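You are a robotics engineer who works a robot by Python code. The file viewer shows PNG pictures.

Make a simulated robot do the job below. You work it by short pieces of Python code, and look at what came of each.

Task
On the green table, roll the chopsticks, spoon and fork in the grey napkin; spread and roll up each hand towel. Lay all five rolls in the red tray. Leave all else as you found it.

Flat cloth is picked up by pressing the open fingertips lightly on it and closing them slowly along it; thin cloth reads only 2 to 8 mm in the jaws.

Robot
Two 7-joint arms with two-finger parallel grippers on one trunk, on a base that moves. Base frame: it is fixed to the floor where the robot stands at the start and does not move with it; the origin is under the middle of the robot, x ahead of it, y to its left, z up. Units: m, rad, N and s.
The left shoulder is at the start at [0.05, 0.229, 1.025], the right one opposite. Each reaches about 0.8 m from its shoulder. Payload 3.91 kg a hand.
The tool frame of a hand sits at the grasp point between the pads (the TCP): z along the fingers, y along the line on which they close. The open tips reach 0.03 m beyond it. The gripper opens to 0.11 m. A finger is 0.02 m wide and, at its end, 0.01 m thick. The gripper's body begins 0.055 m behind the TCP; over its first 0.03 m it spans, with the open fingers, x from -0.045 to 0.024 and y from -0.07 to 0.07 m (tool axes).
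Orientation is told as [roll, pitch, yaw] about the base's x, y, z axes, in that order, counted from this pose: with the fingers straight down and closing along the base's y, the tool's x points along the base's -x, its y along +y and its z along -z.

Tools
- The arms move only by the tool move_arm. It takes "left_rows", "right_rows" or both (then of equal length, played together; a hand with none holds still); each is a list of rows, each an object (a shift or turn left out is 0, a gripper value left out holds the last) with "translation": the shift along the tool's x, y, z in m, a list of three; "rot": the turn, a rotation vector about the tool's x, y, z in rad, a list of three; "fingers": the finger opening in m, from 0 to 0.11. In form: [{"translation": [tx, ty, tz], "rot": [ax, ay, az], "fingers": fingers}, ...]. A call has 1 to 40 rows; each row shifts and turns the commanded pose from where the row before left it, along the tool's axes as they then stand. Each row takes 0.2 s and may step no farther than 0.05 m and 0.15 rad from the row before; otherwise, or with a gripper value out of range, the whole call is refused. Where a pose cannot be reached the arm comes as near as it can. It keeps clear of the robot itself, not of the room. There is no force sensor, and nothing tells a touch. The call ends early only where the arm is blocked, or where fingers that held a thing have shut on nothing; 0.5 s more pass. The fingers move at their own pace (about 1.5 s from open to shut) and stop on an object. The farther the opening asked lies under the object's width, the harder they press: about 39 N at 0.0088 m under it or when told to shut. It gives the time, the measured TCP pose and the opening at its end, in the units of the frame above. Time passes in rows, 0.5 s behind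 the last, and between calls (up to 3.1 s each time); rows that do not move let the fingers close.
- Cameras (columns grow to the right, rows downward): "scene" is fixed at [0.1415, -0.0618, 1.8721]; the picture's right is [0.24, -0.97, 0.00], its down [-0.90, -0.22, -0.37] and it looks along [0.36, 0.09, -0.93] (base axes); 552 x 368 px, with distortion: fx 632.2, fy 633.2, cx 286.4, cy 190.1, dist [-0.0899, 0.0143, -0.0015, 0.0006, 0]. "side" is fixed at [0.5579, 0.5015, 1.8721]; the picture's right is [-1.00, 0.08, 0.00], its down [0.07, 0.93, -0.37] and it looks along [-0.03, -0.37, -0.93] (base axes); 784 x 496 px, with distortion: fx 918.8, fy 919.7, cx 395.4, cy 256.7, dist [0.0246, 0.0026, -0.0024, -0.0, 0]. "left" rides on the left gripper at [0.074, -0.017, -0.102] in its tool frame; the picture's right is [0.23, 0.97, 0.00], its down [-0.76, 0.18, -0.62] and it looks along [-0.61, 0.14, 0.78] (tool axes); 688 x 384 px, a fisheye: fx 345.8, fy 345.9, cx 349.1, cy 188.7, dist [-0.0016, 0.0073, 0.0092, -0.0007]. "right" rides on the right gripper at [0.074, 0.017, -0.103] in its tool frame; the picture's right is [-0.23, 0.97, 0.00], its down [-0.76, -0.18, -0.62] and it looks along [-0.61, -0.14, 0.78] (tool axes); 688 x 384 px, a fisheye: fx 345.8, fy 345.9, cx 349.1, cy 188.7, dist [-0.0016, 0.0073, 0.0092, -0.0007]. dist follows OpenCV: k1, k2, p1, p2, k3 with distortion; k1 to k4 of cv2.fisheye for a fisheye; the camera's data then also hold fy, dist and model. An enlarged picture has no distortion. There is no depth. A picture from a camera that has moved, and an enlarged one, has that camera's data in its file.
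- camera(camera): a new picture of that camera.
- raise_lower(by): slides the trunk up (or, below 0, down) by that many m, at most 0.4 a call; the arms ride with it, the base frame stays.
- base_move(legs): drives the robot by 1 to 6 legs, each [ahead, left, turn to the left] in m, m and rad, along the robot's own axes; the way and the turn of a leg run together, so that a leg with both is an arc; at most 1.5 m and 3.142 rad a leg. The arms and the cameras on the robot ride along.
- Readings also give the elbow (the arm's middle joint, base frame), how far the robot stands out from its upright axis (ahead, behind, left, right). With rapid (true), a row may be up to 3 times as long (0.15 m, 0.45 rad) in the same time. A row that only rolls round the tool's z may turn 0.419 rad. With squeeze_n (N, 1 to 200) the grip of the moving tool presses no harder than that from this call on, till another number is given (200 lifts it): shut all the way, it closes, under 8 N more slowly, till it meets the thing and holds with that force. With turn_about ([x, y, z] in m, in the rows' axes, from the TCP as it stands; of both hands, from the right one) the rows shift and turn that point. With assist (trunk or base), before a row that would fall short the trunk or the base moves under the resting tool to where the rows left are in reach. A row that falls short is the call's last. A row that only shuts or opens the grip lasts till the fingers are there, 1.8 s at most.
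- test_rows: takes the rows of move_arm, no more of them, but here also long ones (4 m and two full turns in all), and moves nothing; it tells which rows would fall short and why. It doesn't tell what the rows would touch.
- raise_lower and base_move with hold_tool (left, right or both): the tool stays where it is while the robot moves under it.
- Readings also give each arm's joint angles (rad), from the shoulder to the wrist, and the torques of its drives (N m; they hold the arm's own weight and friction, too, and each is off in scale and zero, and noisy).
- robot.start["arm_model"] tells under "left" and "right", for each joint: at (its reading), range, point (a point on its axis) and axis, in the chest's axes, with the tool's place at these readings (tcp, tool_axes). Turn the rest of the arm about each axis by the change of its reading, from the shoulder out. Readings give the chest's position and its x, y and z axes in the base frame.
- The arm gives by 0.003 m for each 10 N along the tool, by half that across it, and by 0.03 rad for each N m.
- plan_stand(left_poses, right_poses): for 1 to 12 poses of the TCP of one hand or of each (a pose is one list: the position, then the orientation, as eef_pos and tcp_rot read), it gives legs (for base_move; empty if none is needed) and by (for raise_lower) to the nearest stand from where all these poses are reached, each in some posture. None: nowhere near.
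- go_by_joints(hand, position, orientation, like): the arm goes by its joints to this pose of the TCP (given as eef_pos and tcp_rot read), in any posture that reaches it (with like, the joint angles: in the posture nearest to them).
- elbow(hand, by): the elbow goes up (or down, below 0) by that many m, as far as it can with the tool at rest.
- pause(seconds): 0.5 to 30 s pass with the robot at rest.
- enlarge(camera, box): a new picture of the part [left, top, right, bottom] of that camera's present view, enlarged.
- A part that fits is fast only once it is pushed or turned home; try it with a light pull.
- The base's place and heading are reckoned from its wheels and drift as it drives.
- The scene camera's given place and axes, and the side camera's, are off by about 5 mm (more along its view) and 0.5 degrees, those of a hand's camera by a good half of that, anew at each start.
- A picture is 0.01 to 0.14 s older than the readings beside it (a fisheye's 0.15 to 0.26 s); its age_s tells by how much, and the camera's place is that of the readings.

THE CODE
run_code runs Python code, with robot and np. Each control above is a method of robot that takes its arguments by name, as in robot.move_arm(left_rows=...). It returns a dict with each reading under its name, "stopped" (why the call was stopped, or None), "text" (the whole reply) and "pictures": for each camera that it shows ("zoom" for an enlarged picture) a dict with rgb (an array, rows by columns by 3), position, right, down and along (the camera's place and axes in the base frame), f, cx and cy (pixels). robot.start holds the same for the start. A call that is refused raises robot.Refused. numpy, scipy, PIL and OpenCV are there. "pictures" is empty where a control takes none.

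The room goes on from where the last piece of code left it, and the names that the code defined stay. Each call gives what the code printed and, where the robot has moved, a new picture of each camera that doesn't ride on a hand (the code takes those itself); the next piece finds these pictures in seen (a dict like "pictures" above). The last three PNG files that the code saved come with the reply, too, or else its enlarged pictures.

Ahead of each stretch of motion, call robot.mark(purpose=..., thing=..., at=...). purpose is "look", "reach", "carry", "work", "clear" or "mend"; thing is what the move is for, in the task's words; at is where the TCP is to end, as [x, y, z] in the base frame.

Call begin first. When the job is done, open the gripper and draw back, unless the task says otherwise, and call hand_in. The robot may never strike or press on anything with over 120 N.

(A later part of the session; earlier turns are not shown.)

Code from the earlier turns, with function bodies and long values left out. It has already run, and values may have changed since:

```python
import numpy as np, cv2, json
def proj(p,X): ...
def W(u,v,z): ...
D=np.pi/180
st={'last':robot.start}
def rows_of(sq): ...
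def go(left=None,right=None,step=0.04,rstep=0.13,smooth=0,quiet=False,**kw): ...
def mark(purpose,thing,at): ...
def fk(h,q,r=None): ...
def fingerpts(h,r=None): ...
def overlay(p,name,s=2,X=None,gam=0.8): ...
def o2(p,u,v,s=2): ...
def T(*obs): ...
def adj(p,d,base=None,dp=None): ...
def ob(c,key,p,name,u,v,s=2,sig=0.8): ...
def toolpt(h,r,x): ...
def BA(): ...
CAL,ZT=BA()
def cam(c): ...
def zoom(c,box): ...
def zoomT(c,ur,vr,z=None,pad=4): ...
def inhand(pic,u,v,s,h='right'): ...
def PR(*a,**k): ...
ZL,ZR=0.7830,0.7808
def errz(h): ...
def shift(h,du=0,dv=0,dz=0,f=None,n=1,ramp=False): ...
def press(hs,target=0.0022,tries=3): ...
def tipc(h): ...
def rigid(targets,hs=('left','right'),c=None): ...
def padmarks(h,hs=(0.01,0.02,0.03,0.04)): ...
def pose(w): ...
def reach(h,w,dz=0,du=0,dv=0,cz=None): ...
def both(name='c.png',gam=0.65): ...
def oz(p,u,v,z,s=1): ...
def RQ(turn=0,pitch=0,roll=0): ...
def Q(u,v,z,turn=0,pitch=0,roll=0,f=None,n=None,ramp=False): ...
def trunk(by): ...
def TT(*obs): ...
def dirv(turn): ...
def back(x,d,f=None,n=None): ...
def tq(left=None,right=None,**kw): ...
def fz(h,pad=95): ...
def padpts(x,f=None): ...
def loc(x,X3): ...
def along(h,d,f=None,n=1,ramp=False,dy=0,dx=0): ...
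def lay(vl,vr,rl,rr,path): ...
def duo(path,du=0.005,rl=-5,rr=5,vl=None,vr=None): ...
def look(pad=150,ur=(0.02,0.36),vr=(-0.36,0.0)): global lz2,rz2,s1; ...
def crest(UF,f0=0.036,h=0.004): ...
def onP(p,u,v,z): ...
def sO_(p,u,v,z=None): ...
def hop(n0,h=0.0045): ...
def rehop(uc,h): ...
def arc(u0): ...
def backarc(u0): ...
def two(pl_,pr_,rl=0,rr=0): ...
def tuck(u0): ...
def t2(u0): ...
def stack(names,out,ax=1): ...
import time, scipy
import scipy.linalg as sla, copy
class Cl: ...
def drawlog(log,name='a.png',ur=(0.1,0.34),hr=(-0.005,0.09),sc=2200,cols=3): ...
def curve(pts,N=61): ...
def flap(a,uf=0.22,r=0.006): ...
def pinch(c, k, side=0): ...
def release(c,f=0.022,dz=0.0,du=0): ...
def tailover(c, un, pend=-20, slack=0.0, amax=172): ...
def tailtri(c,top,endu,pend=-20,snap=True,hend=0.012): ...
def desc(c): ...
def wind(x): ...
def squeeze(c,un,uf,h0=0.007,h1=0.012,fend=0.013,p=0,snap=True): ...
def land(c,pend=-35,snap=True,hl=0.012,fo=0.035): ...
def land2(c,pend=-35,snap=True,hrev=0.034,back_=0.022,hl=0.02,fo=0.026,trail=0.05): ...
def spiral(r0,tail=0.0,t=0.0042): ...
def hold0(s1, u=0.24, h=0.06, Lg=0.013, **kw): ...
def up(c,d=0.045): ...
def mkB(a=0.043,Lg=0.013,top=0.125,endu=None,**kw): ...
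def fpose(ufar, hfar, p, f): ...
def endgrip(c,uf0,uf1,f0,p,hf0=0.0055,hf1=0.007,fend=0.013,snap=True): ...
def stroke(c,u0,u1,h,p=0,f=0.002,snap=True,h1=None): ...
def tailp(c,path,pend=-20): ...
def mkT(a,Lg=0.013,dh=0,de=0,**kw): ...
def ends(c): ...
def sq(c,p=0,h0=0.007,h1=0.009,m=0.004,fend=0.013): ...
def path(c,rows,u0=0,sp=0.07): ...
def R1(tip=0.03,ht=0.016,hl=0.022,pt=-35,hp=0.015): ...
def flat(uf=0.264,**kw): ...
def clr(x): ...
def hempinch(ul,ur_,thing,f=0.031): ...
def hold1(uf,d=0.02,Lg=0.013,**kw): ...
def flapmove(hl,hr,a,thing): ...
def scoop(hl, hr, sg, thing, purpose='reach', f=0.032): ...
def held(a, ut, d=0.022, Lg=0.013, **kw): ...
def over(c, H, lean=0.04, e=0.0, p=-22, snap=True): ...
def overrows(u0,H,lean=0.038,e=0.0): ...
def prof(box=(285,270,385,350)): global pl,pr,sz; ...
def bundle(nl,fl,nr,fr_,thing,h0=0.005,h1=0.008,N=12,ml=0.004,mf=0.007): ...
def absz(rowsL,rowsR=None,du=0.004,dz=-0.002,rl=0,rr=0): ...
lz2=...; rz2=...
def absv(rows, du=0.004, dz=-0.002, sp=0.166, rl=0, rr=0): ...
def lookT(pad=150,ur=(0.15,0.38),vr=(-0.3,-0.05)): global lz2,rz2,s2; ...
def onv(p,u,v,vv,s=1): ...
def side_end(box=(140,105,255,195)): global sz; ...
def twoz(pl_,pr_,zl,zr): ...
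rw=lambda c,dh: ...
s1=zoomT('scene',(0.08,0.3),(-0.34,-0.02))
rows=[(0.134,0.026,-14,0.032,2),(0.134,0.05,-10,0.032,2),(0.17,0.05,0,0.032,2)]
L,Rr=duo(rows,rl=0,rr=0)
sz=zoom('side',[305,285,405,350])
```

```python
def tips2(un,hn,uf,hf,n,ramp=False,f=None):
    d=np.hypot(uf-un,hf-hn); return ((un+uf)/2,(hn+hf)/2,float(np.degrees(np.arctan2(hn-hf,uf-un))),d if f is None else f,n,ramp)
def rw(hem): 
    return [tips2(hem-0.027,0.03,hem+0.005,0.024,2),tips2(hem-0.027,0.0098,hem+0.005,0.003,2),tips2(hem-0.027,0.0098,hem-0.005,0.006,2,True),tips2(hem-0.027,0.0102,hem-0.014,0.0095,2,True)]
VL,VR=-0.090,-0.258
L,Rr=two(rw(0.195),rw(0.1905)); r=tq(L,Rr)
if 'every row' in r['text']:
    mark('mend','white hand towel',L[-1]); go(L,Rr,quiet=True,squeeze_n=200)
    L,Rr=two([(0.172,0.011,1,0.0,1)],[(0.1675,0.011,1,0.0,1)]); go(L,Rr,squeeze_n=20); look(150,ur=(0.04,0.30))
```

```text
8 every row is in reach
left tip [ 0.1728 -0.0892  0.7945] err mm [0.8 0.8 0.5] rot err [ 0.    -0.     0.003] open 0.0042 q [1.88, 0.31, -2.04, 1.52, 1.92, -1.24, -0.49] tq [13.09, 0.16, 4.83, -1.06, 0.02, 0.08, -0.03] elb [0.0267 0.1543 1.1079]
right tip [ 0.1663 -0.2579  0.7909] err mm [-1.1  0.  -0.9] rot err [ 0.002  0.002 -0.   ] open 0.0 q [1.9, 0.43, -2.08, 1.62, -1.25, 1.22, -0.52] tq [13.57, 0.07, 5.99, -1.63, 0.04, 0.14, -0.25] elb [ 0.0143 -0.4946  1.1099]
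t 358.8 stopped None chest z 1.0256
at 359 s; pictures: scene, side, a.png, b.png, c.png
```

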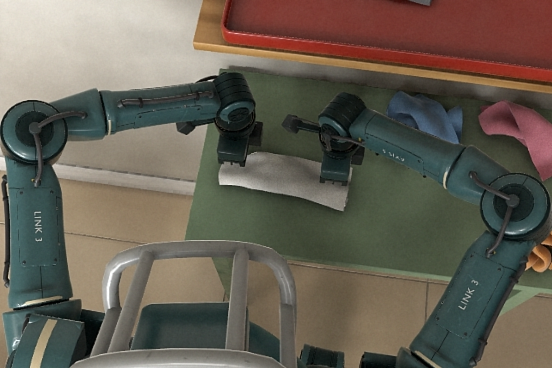

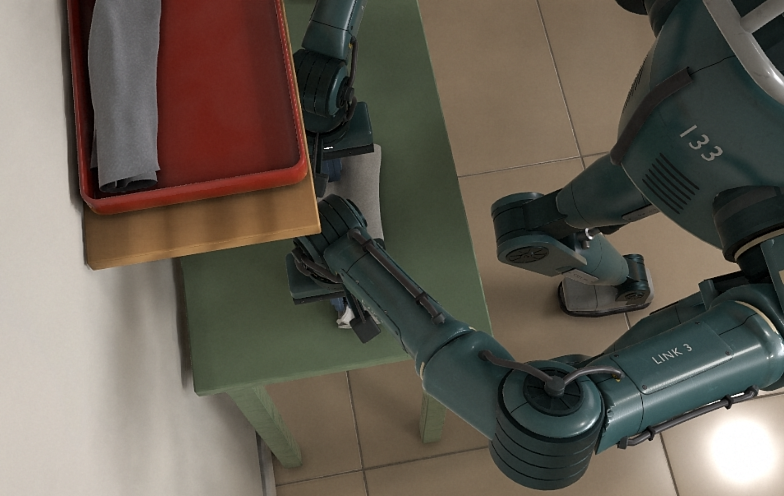

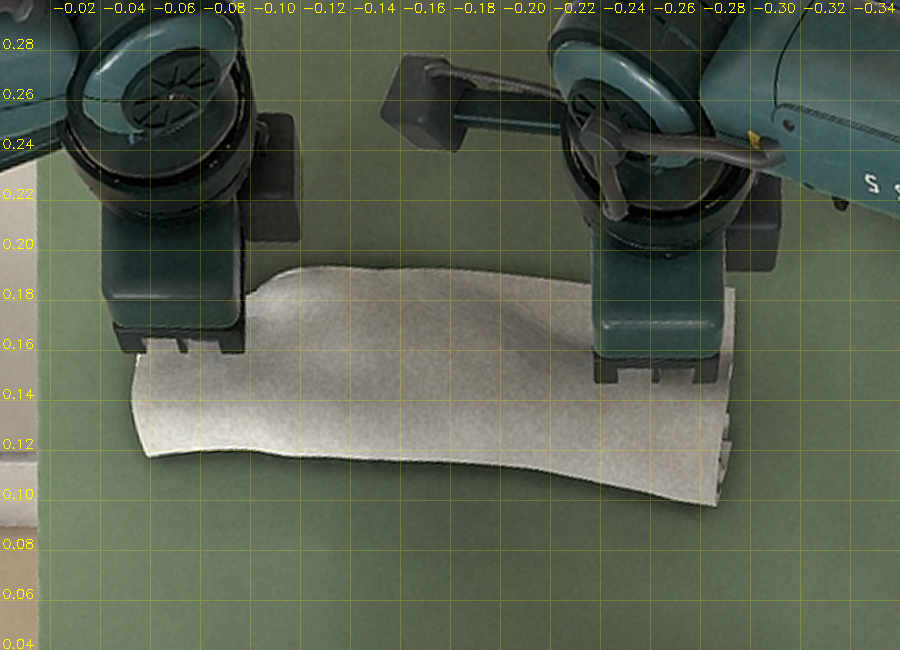

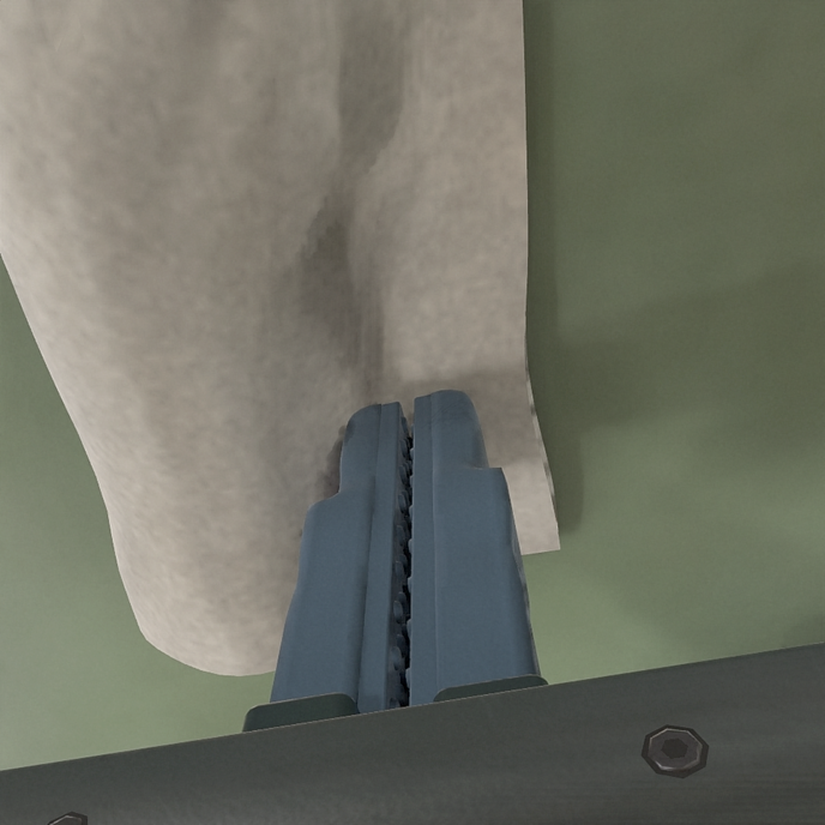

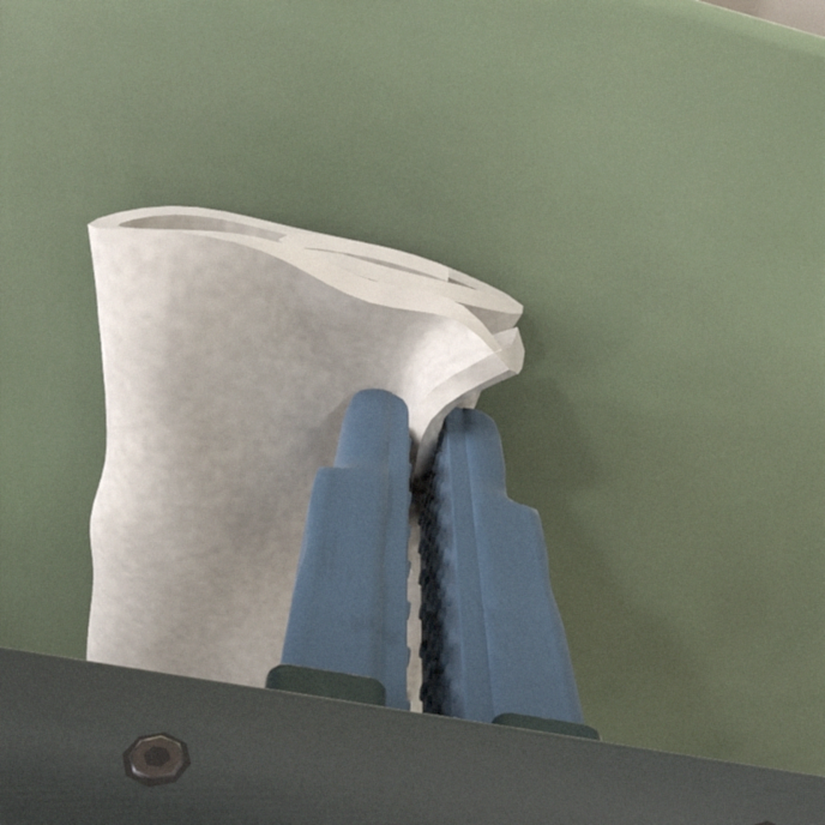

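```python
hr_=oz(rz2,530,400,ZR+0.004,1.2); print(hr_); hr_=hr_[0]
f=0.030; c=hr_+0.0045-f/2
Rr=[Q(c-0.004,VR,ZR+0.014,0,3,0,f=f,n=2),Q(c,VR,ZR+0.010,0,4.5,0,f=f,n=1),Q(c,VR,ZR+0.0010,0,4.5,0,f=f,n=2),Q(c-0.005,VR,ZR+0.0006,0,4,0,f=0.014,n=3,ramp=True)]
mark('mend','white hand towel',Rr[-1]); go(None,Rr,quiet=True,squeeze_n=200)
go(None,[Q(c-0.008,VR,ZR+0.001,0,2,0,f=0.0,n=1)],squeeze_n=20); look(150,ur=(0.04,0.30))
```

```text
[ 0.1888 -0.2578  0.7848]
right tip [ 0.1698 -0.2577  0.7855] err mm [-0.4  0.1  3.7] rot err [0.007 0.002 0.001] open 0.0051 q [1.88, 0.42, -2.07, 1.58, -1.24, 1.23, -0.55] tq [9.4, -0.06, 3.09, -0.96, -0.09, -0.31, -0.25] elb [ 0.0172 -0.4928  1.1041]
t 362.0 stopped None chest z 1.0259
at 362 s; pictures: scene, side, a.png, b.png, c.png
```

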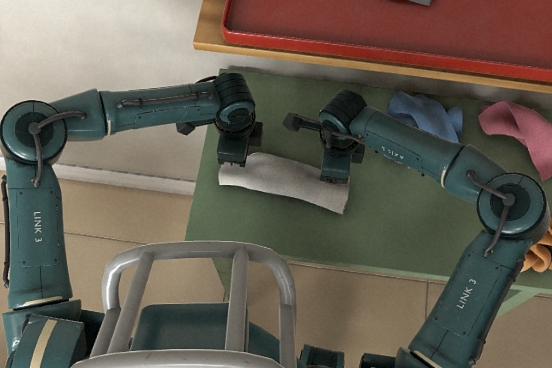

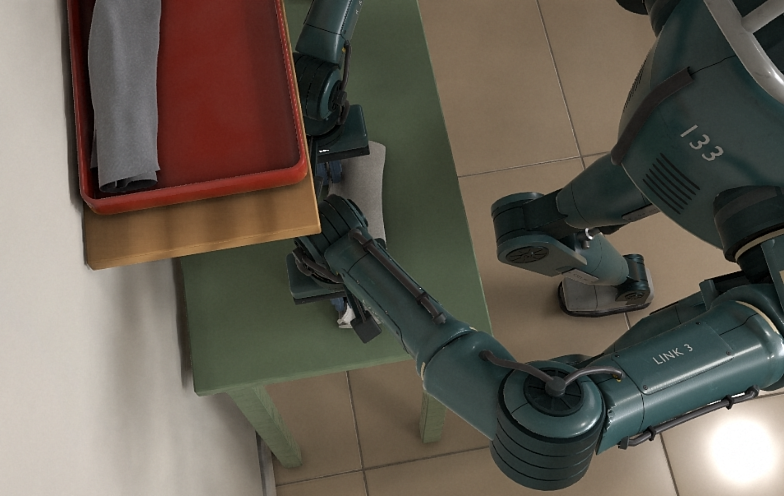

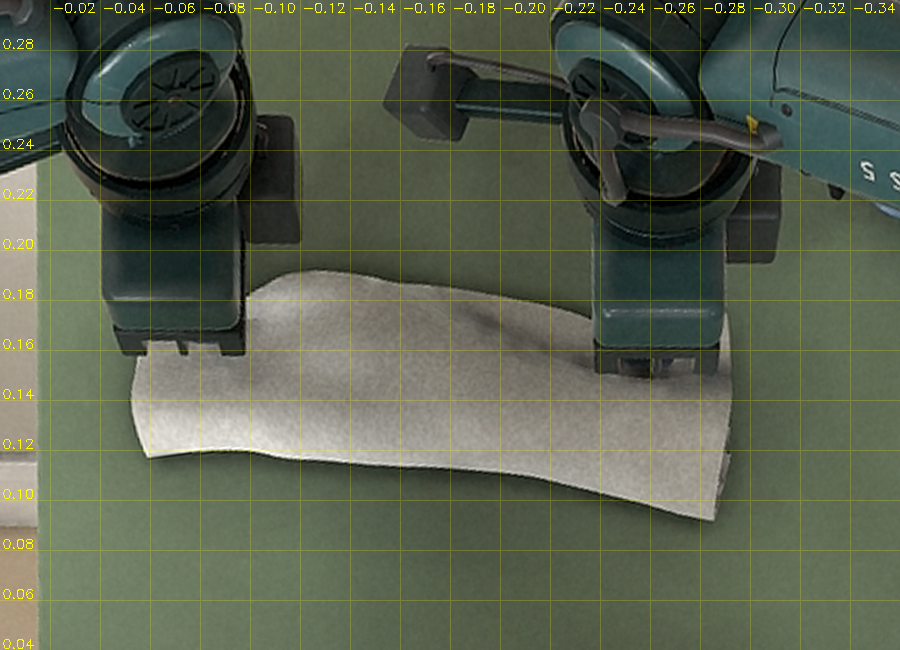

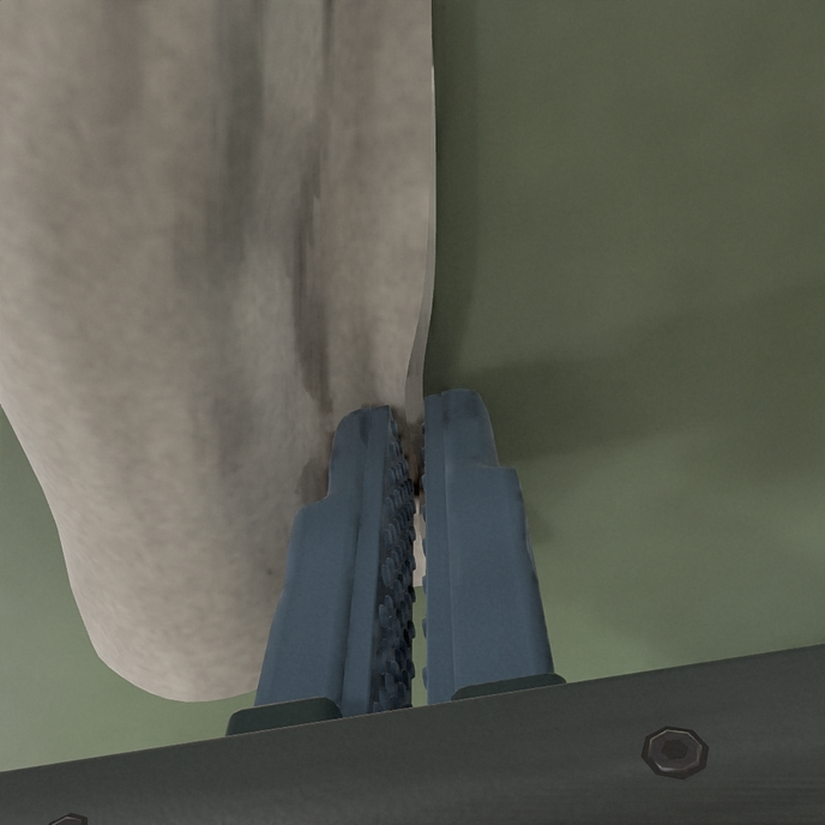

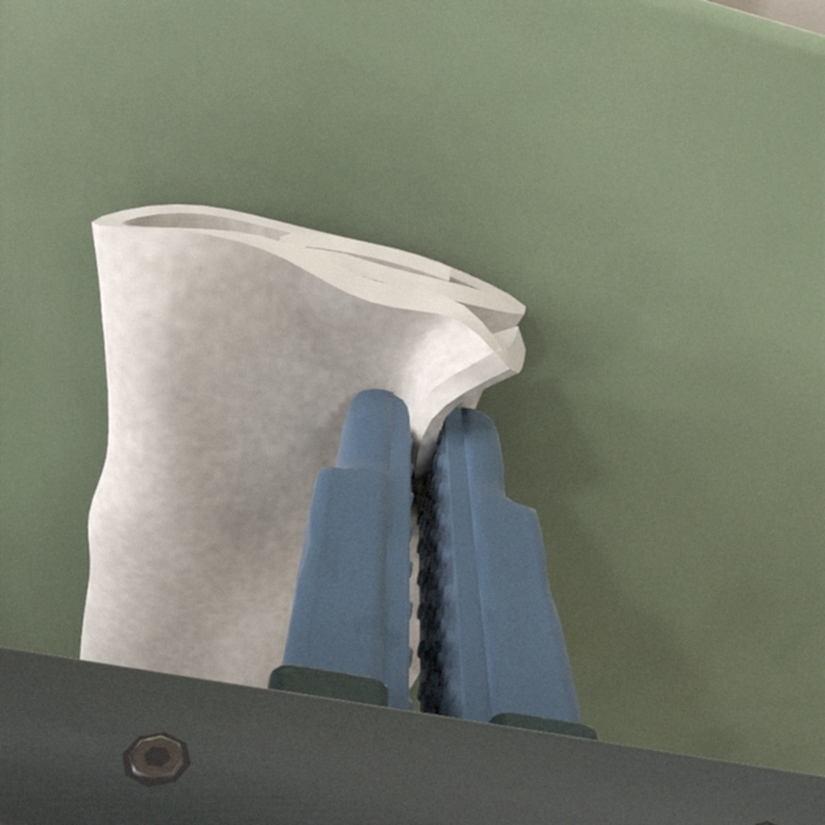

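```python
L,Rr=duo([(0.165,0.04,-2,None,1),(0.14,0.09,-8,None,2)],du=0.004,rl=0,rr=0); mark('mend','white hand towel',W(0.04,VL,1.05)); r=go(L,Rr,quiet=True); r=st['last']; print(r['left_opening'],r['right_opening'])
if min(r['left_opening'],r['right_opening'])>0.002:
    L,Rr=duo([(0.09,0.17,-12,None,3),(0.04,0.245,-12,None,3)],du=0.004,rl=0,rr=0); go(L,Rr)
prof((300,180,480,340))
```

```text
0.0046 0.0029
left tip [ 0.0403 -0.0893  1.0273] err mm [ 0.3  0.5 -0.7] rot err [0.006 0.001 0.005] open 0.0044 q [2.45, 0.48, -1.77, 1.95, 2.17, -1.49, -0.18] tq [9.37, 0.52, 4.79, -4.12, -0.21, -0.07, -0.06] elb [-0.0782  0.2014  1.243 ]
right tip [ 0.0438 -0.2581  1.0247] err mm [-0.2 -0.  -1. ] rot err [-0.002  0.001 -0.   ] open 0.0029 q [2.48, 0.61, -1.82, 2.02, -0.99, 1.5, -0.26] tq [8.3, -0.42, 4.42, -4.12, -0.22, -0.02, -0.3] elb [-0.0949 -0.5435  1.231 ]
t 364.8 stopped None chest z 1.0255
at 366 s; pictures: scene, side, a.png, b.png
```

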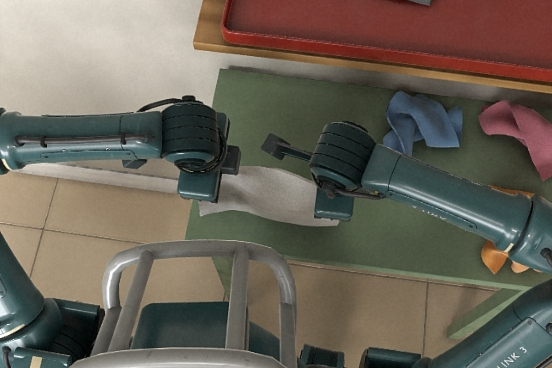

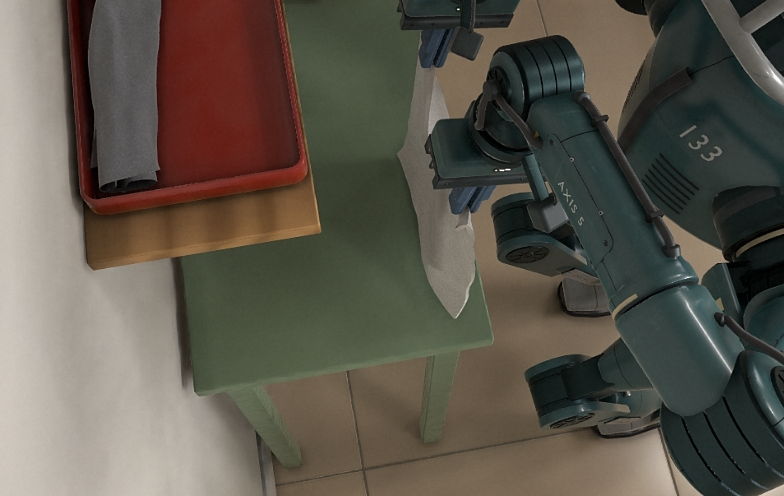

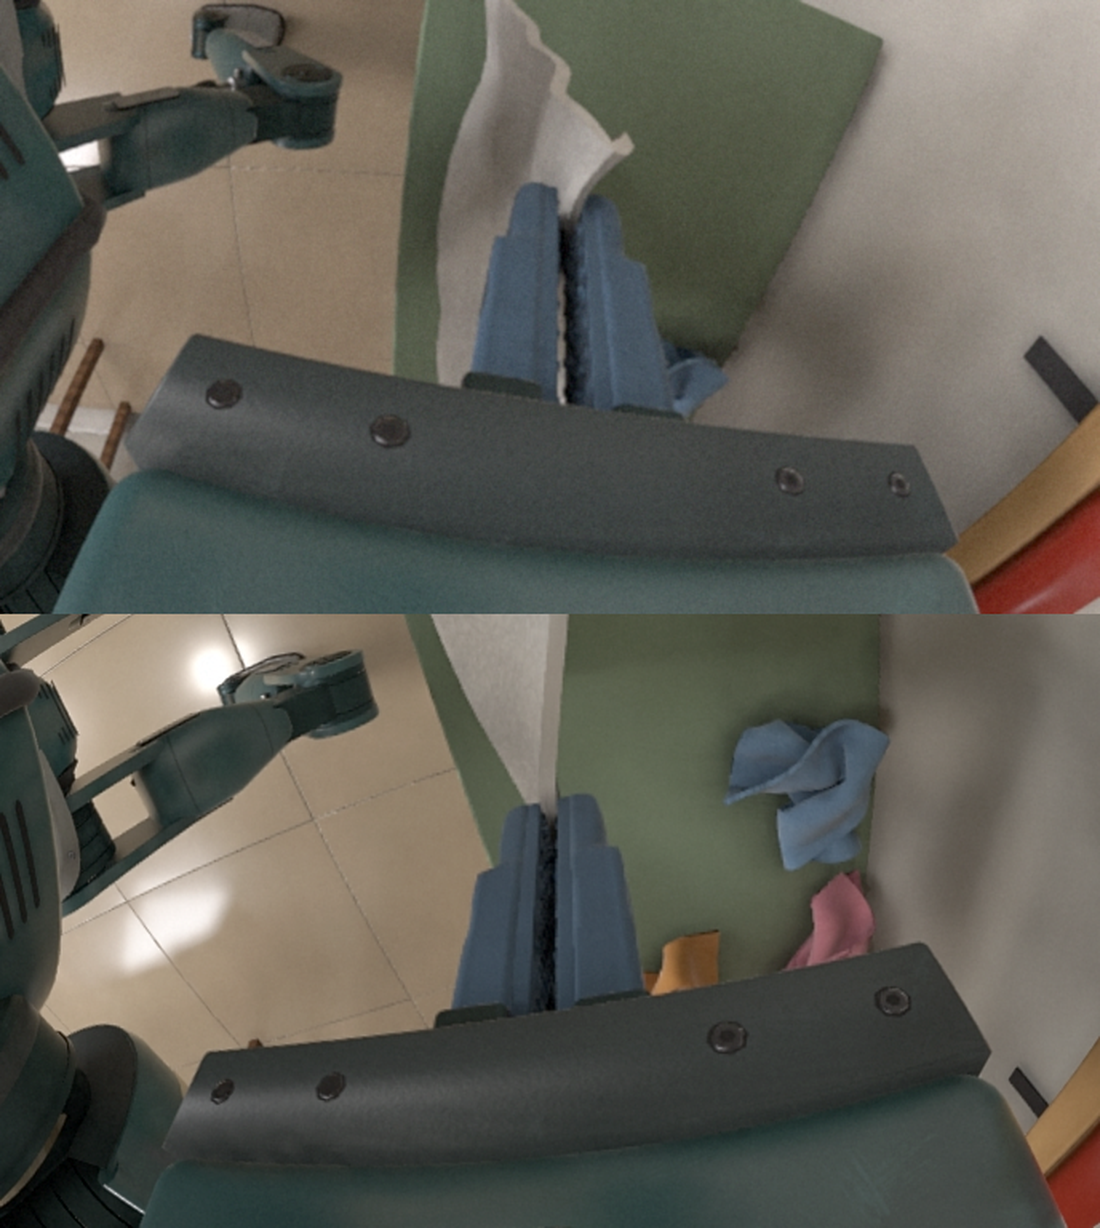

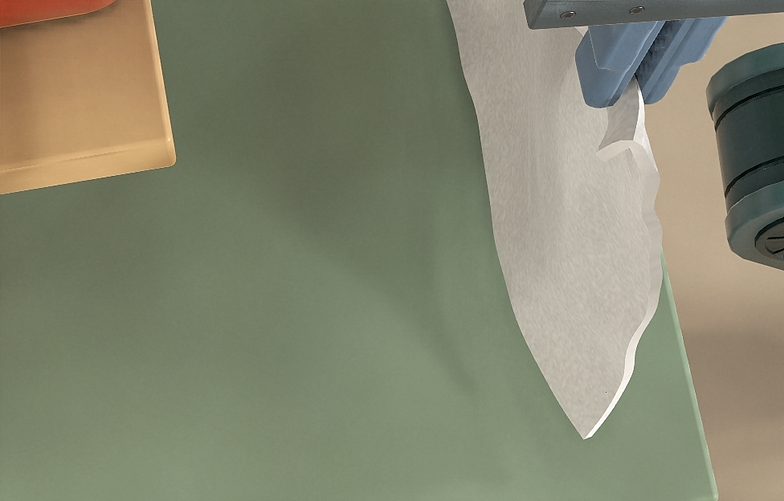

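```python
VL,VR=-0.092,-0.260
L,Rr=duo([(0.05,0.222,-13,None,1),(0.095,0.18,-20,None,2),(0.165,0.112,-25,None,3),(0.222,0.056,-22,None,2),(0.262,0.012,-12,None,3)],du=0.004,rl=0,rr=0); print([clr(x) for x in Rr])
mark('mend','white hand towel',L[-1]); go(L,Rr,quiet=True)
L,Rr=duo([(0.262,0.017,-12,0.024,2),(0.25,0.042,-10,0.03,1),(0.17,0.05,-4,0.031,2),(0.10,0.045,0,0.031,2)],du=0.004,rl=0,rr=0)
mark('reach','white hand towel',L[-1]); go(L,Rr,squeeze_n=200); look(190,ur=(0.0,0.34))
```

```text
[0.137, 0.117, 0.068, 0.045, 0.067]
left tip [ 0.1004 -0.0908  0.8269] err mm [ 0.3  1.1 -1.1] rot err [ 0.005 -0.002  0.005] open 0.0306 q [2.02, 0.39, -2.02, 1.85, 1.91, -1.23, -0.26] tq [12.89, -0.04, 5.77, -2.23, 0.04, -0.15, -0.06] elb [0.0068 0.1774 1.144 ]
right tip [ 0.1037 -0.2602  0.8249] err mm [-0.4 -0.1 -0.9] rot err [-0.004 -0.004  0.001] open 0.0298 q [2.03, 0.52, -2.06, 1.91, -1.26, 1.23, -0.34] tq [12.24, 0.69, 5.63, -1.49, 0.0, 0.03, -0.31] elb [-0.0104 -0.5214  1.14  ]
t 370.6 stopped None chest z 1.025
at 371 s; pictures: scene, side, a.png, b.png, c.png
```

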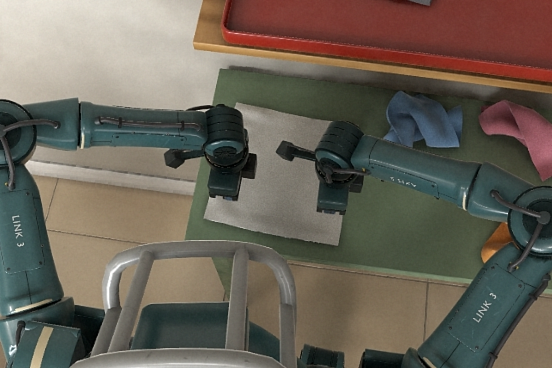

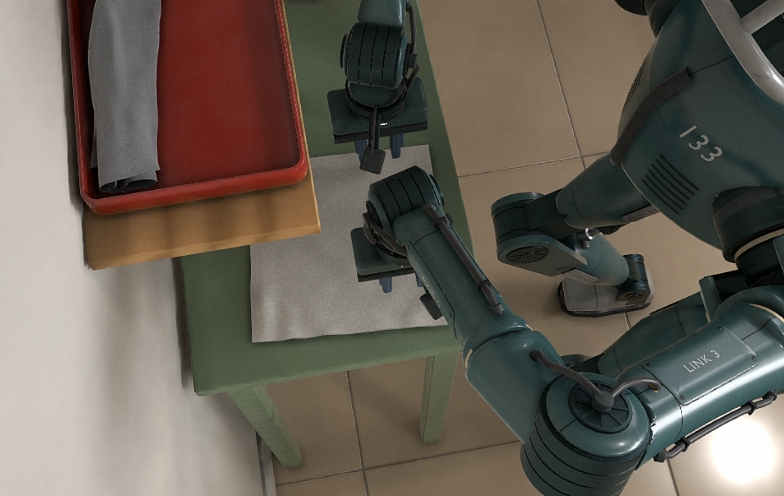

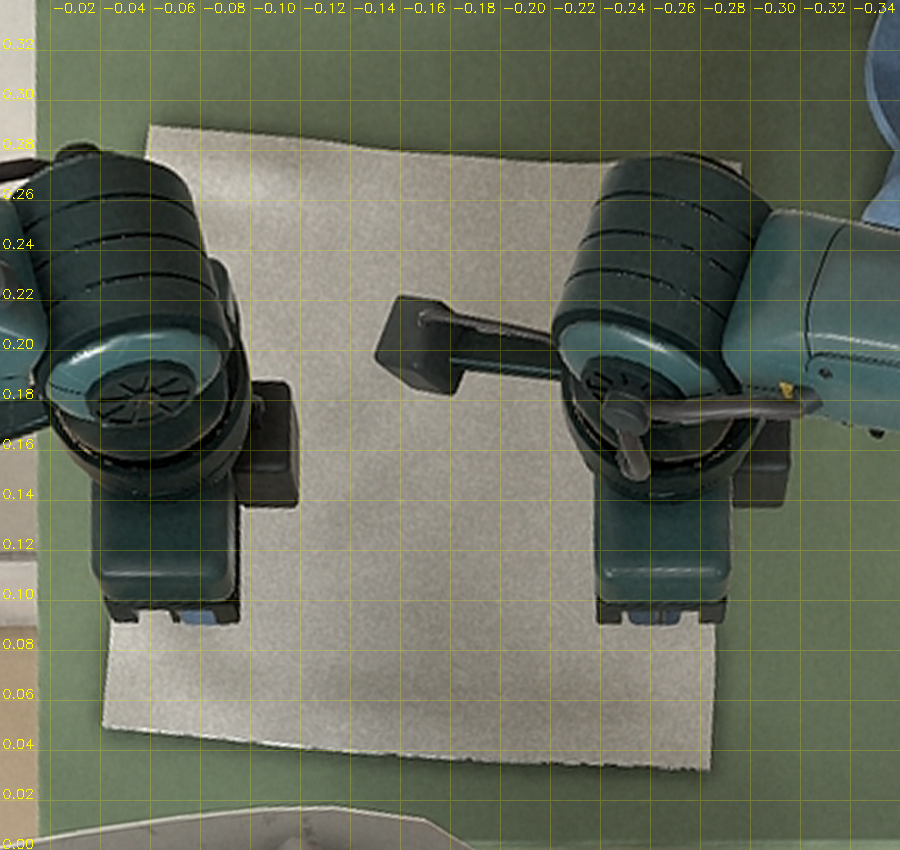

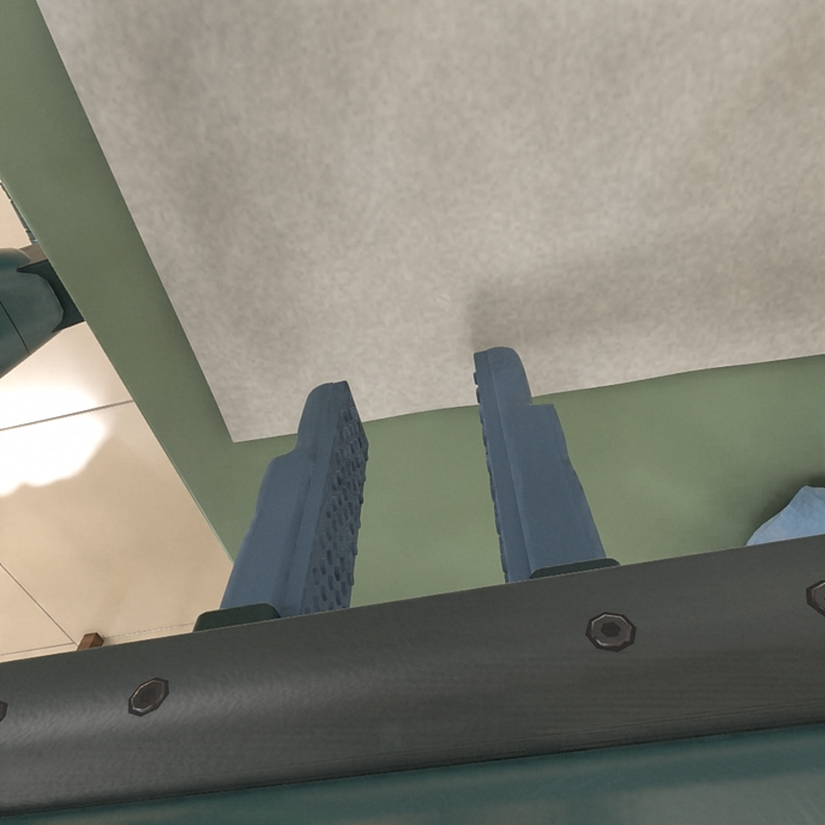

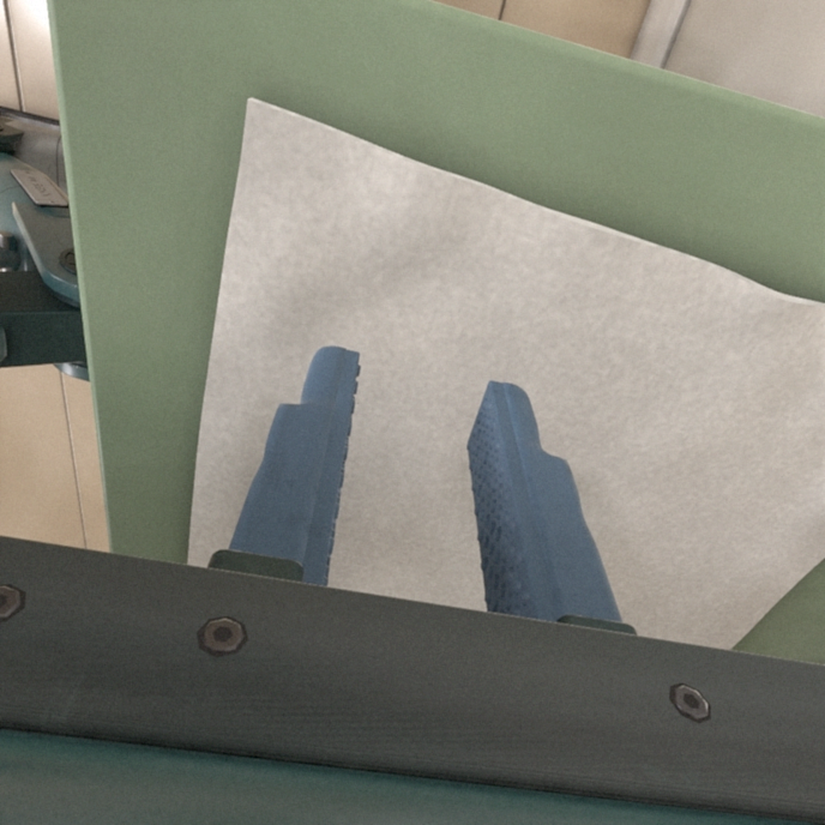

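```python
_step0=Cl.__dict__.get('_step0') or Cl.step
Cl._step0=_step0
def _step(s,hand):
    s._step0(hand); y=getattr(s,'yld',None)
    if y:
        e=np.diff(s.x,axis=0); th=np.arctan2(e[:-1,0]*e[1:,1]-e[:-1,1]*e[1:,0],(e[:-1]*e[1:]).sum(1))-s.th0
        k=np.ones(5); sm=np.convolve(th,k,'same'); ex=np.sign(sm)*np.maximum(abs(sm)-y,0)
        if ex.any(): s.th0+=np.convolve(ex,k,'same')/25*0.3
Cl.step=_step
def holdE(s1,h,Lg=0.012,yld=2.3,u=0.24,**kw):
    k=int(round(s1/0.004)); ds=0.004
    pts=[[u-0.0025,h+0.0105-(k-1)*ds],[u-0.0025,h+0.0105],[u,h+0.0136],[u+0.0025,h+0.0105],[u+0.0025,0.012],[u,0.005],[u-0.008,0.002],[u-0.1,0.002]]
    c=Cl(curve(pts),Lg=Lg,**kw); c.yld=yld; c.pin=(np.array([k-1,k,k+1]),np.array([[-0.0025,0.0105],[0,0.0136],[0.0025,0.0105]])); c.hand=(u,h,0,0.009); c.wait(0.5); return c
log=[]; t=time.time(); EC={}
for s1,h0,du,p,he,yld in ((0.044,0.036,0.036,-35,0.013,2.3),(0.044,0.036,0.036,-35,0.013,2.8),(0.04,0.032,0.032,-35,0.013,2.3),(0.044,0.036,0.042,-45,0.014,2.8),(0.048,0.04,0.04,-35,0.013,2.8)):
    c=holdE(s1,h0,yld=yld,muc=1.0); c.snap('set %.0f'%np.degrees(abs(c.th0.sum())))
    c.move((0.24-du*0.45,h0-0.011,p*0.45,0.009),0.05); c.snap('plant')
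    c.move((0.24-du,he,p,0.009),0.05); c.snap('end')
    c.pin=None; c.move((0.24-du-0.006,he+0.004,p,0.022),0.03); c.snap('open'); up(c); c.snap(wind(c.x)[9:19]); log+=c.log; EC[s1,yld,p]=c
print(time.time()-t); drawlog(log,ur=(0.15,0.29),hr=(-0.005,0.06),sc=2400,cols=5)
```

```text
5.007070064544678
at 371 s; pictures: a.png
```

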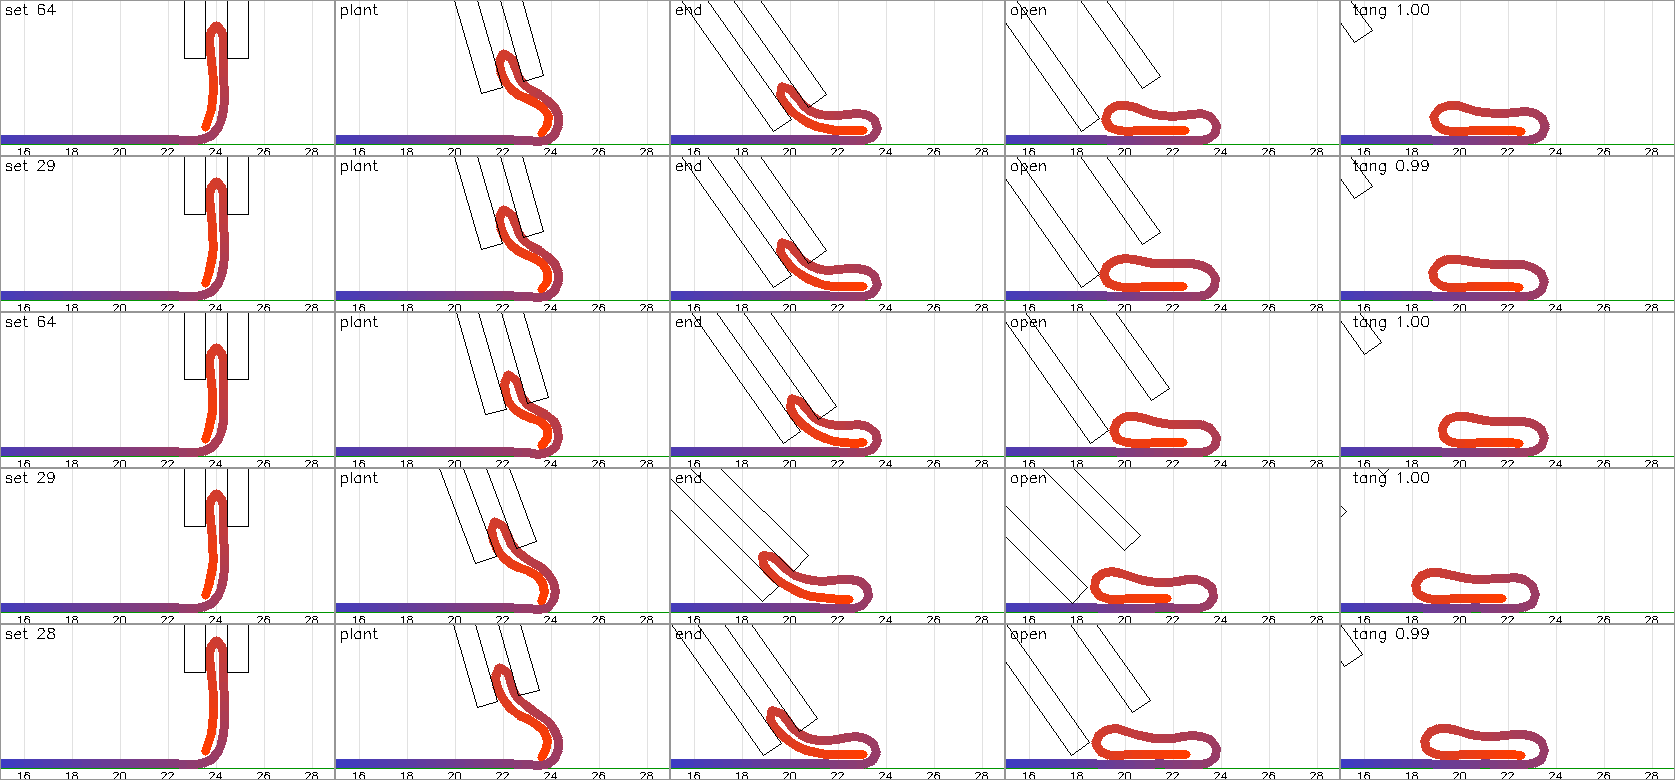

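```python
def coreE(s1,yld=2.7,Lg=0.012,muc=1.0,p=-35,he=0.013,dd=0,**kw):
    h0=s1-0.008; du=s1-0.009+dd; c=holdE(s1,h0,yld=yld,Lg=Lg,muc=muc,**kw)
    c.move((0.24-du*0.45,h0-0.009,p*0.45,0.009),0.05); c.move((0.24-du,he,p,0.009),0.05)
    c.pin=None; c.move((0.24-du-0.006,he+0.004,p,0.022),0.03); up(c); return c
def front(c): return c.x[:20,0].min()-0.002
def over2(c,gap=0.008,pull=0.02):
    uf=front(c); pinch(c,c.N-5); u0=c.hand[0]; H=uf-u0-gap
    rows=[(H*0.5,H*0.58,-13,None),(H+0.004,H,-22,None,'top'),(H+0.024,H-0.015,-22,None),(H+0.044,H*0.64,-22,None,'a'),(H+0.044+pull,H*0.60,-22,None,'b'),(H+0.044+pull+H*0.17,0.014,-10,None)]
    path(c,rows,u0,0.12); release(c,0.02,dz=0.004); up(c)
log=[]; t=time.time(); E2={}
for s1,yld,gap,pull in ((0.032,2.5,0.012,0.015),(0.036,2.7,0.012,0.015),(0.04,2.7,0.012,0.015),(0.04,2.7,0.006,0.015),(0.04,2.7,0.012,0.025)):
    c=coreE(s1,yld); c.snap('core %.3f'%(c.x[:,0].max()+0.002-front(c))); over2(c,gap,pull); c.snap('tail %.3f'%c.x[-1,0]); log+=c.log; E2[s1,gap,pull]=c
print(time.time()-t); drawlog(log,ur=(0.15,0.31),hr=(-0.005,0.06),sc=2100,cols=5)
```

```text
13.552306175231934
at 371 s; pictures: a.png
```

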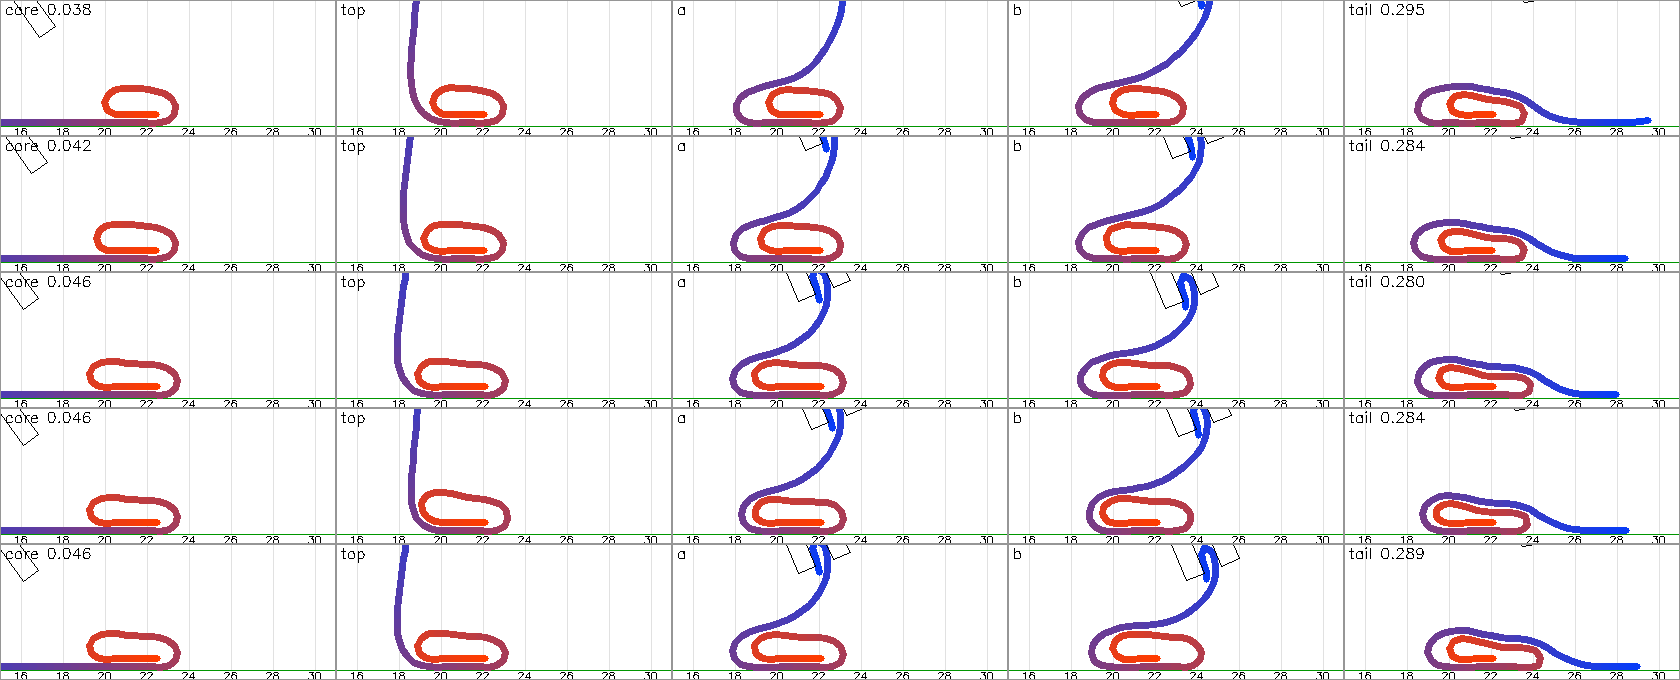

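```python
def sqE(c,h0=0.006,h1=0.012,fend=0.017,p=0,mf=0.005):
    un=c.x[:52,0].min()-0.002; uf=c.x[:30,0].max()+0.002; squeeze(c,un-0.004,uf+mf,h0=h0,h1=h1,p=p,fend=fend,snap=False)
def landE(c,tipd=0.018,pt=-42,hrel=None):
    u=c.hand[0]; c.mut=0.25; path(c,[(0,0.10,-10,None)],u,0.12); c.wait(0.1)
    below=c.hand[1]-c.x[:45,1].min()+0.002; hl=below+0.003
    path(c,[(0.02,hl+0.03,-20,None),(0.04,hl+0.012,-25,None),(0.08,hl,-25,None,'low'),(0.08-tipd*0.5,hl-0.002,-35,None),(0.08-tipd,max(0.018,hl-0.008),pt,None,'tip')],u)
    uu,h,p,f=c.hand; c.move((uu+0.005,h+0.007,p,0.034),0.03); c.snap('open'); up(c,0.055); c.snap(wind(c.x)[5:])
log=[]; t=time.time()
for s1,yld,gap,pull,h1 in ((0.032,2.5,0.0,0.008,0.012),(0.036,2.7,0.002,0.008,0.012),(0.036,2.7,0.002,0.008,0.007),(0.04,2.7,0.002,0.008,0.015)):
    c=coreE(s1,yld); over2(c,gap,pull); c.log=[]; c.snap('tail %.3f'%c.x[-1,0]); sqE(c,h1=h1); c.snap(''); landE(c); log+=c.log
print(time.time()-t); drawlog(log,ur=(0.17,0.32),hr=(-0.005,0.065),sc=1900,cols=6)
```

```text
18.418387174606323
at 371 s; pictures: a.png
```

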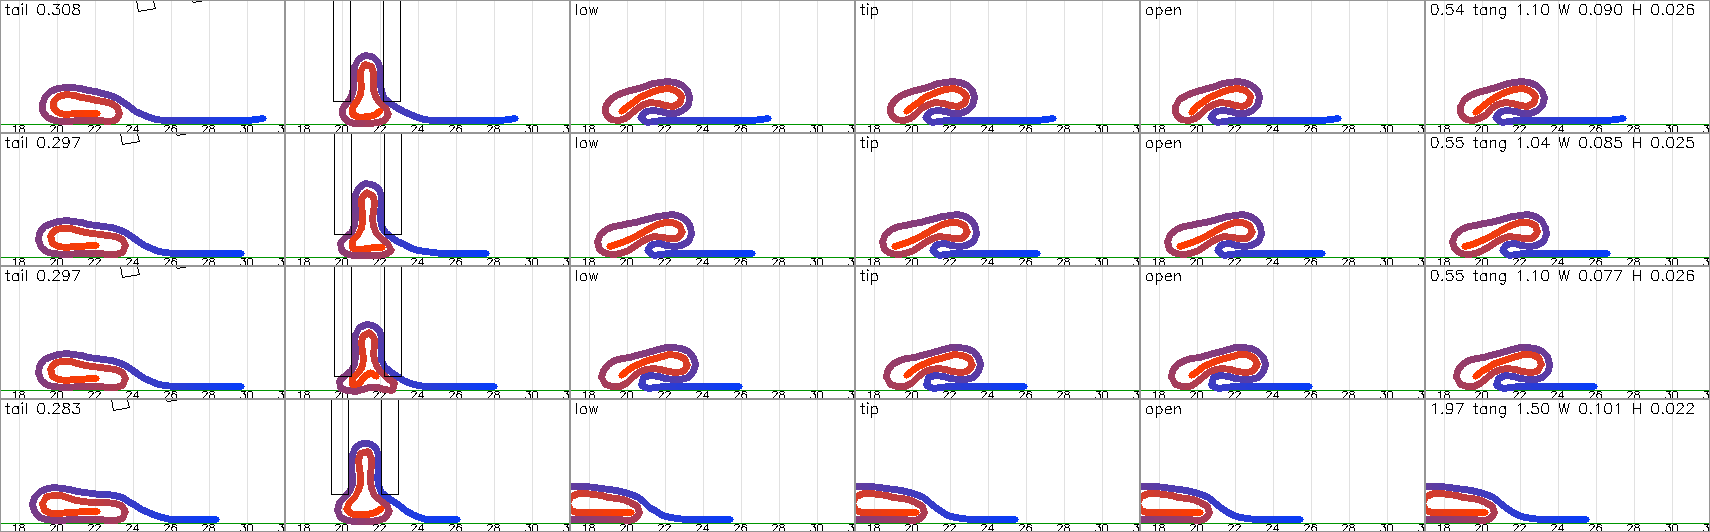

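```python
log=[]; t=time.time(); E3={}
for s1,yld,gap,pull in ((0.032,2.5,0.0,0.008),(0.036,2.7,0.002,0.008),(0.04,2.7,0.002,0.008)):
    c=coreE(s1,yld); over2(c,gap,pull); c.log=[]; E3[s1]=c
for s1,h1,td in ((0.032,0.012,0.022),(0.036,0.012,0.022),(0.036,0.012,0.008),(0.04,0.012,0.026)):
    c=copy.deepcopy(E3[s1]); sqE(c,h1=h1,fend=0.0135); c.snap(''); landE(c,td); log+=c.log
print(time.time()-t); drawlog(log,ur=(0.19,0.34),hr=(-0.005,0.065),sc=2200,cols=5)
```

```text
18.575740337371826
at 371 s; pictures: a.png
```

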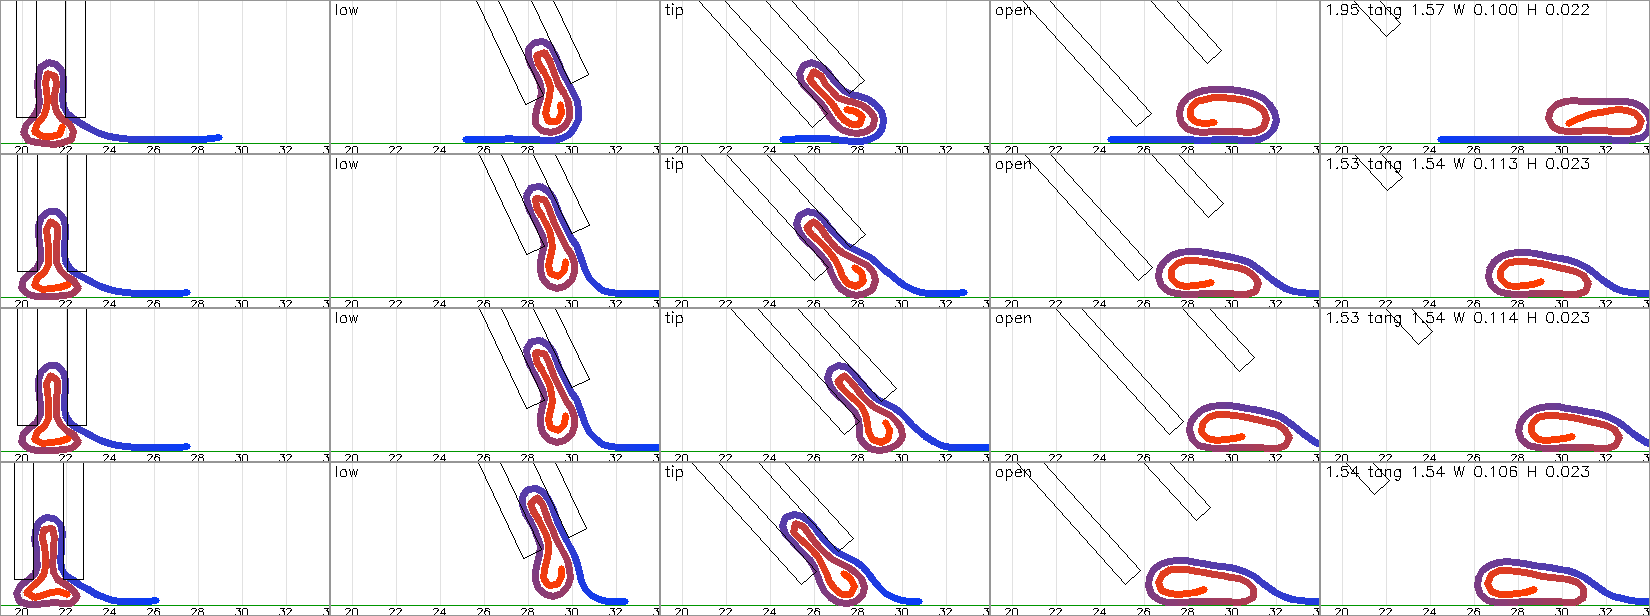

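```python
def hang(s1,curl=0,Lg=0.012,yld=2.7,**kw):
    k=int(round(s1/0.004)); ds=0.004; u,h=0.045,0.2
    pts=[[u-0.0025,h+0.0105-(k-1)*ds],[u-0.0025,h+0.0105],[u,h+0.0136],[u+0.0025,h+0.0105],[u+0.0025,0.05]]
    c=Cl(curve(pts),Lg=Lg,**kw); c.yld=yld; c.th0[3:6]=curl/3*D; c.pin=(np.array([k-1,k,k+1]),np.array([[-0.0025,0.0105],[0,0.0136],[0.0025,0.0105]])); c.hand=(u,h,0,0.009); c.move((u,h,-12,0.009)); c.wait(0.3); return c
log=[]; t=time.time()
for curl in (0,30,-30):
    c=hang(0.04,curl,muc=1.0)
    path(c,[(0.06,0.178,-14,None),(0.115,0.125,-20,None),(0.175,0.07,-12,None),(0.215,0.04,0,None,'laid'),(0.205,0.031,-5,None,'slack'),(0.192,0.022,-20,None,'plant'),(0.176,0.013,-35,None,'end')],0,0.1)
    c.pin=None; c.move((0.170,0.017,-35,0.022),0.03); up(c); c.snap('W %.3f tail %.3f'%(c.x[:,0].max()+0.002-front(c),c.x[-1,0])); log+=c.log
print(time.time()-t); drawlog(log,ur=(0.12,0.26),hr=(-0.005,0.065),sc=2400,cols=5)
```

```text
7.694928407669067
at 371 s; pictures: a.png
```

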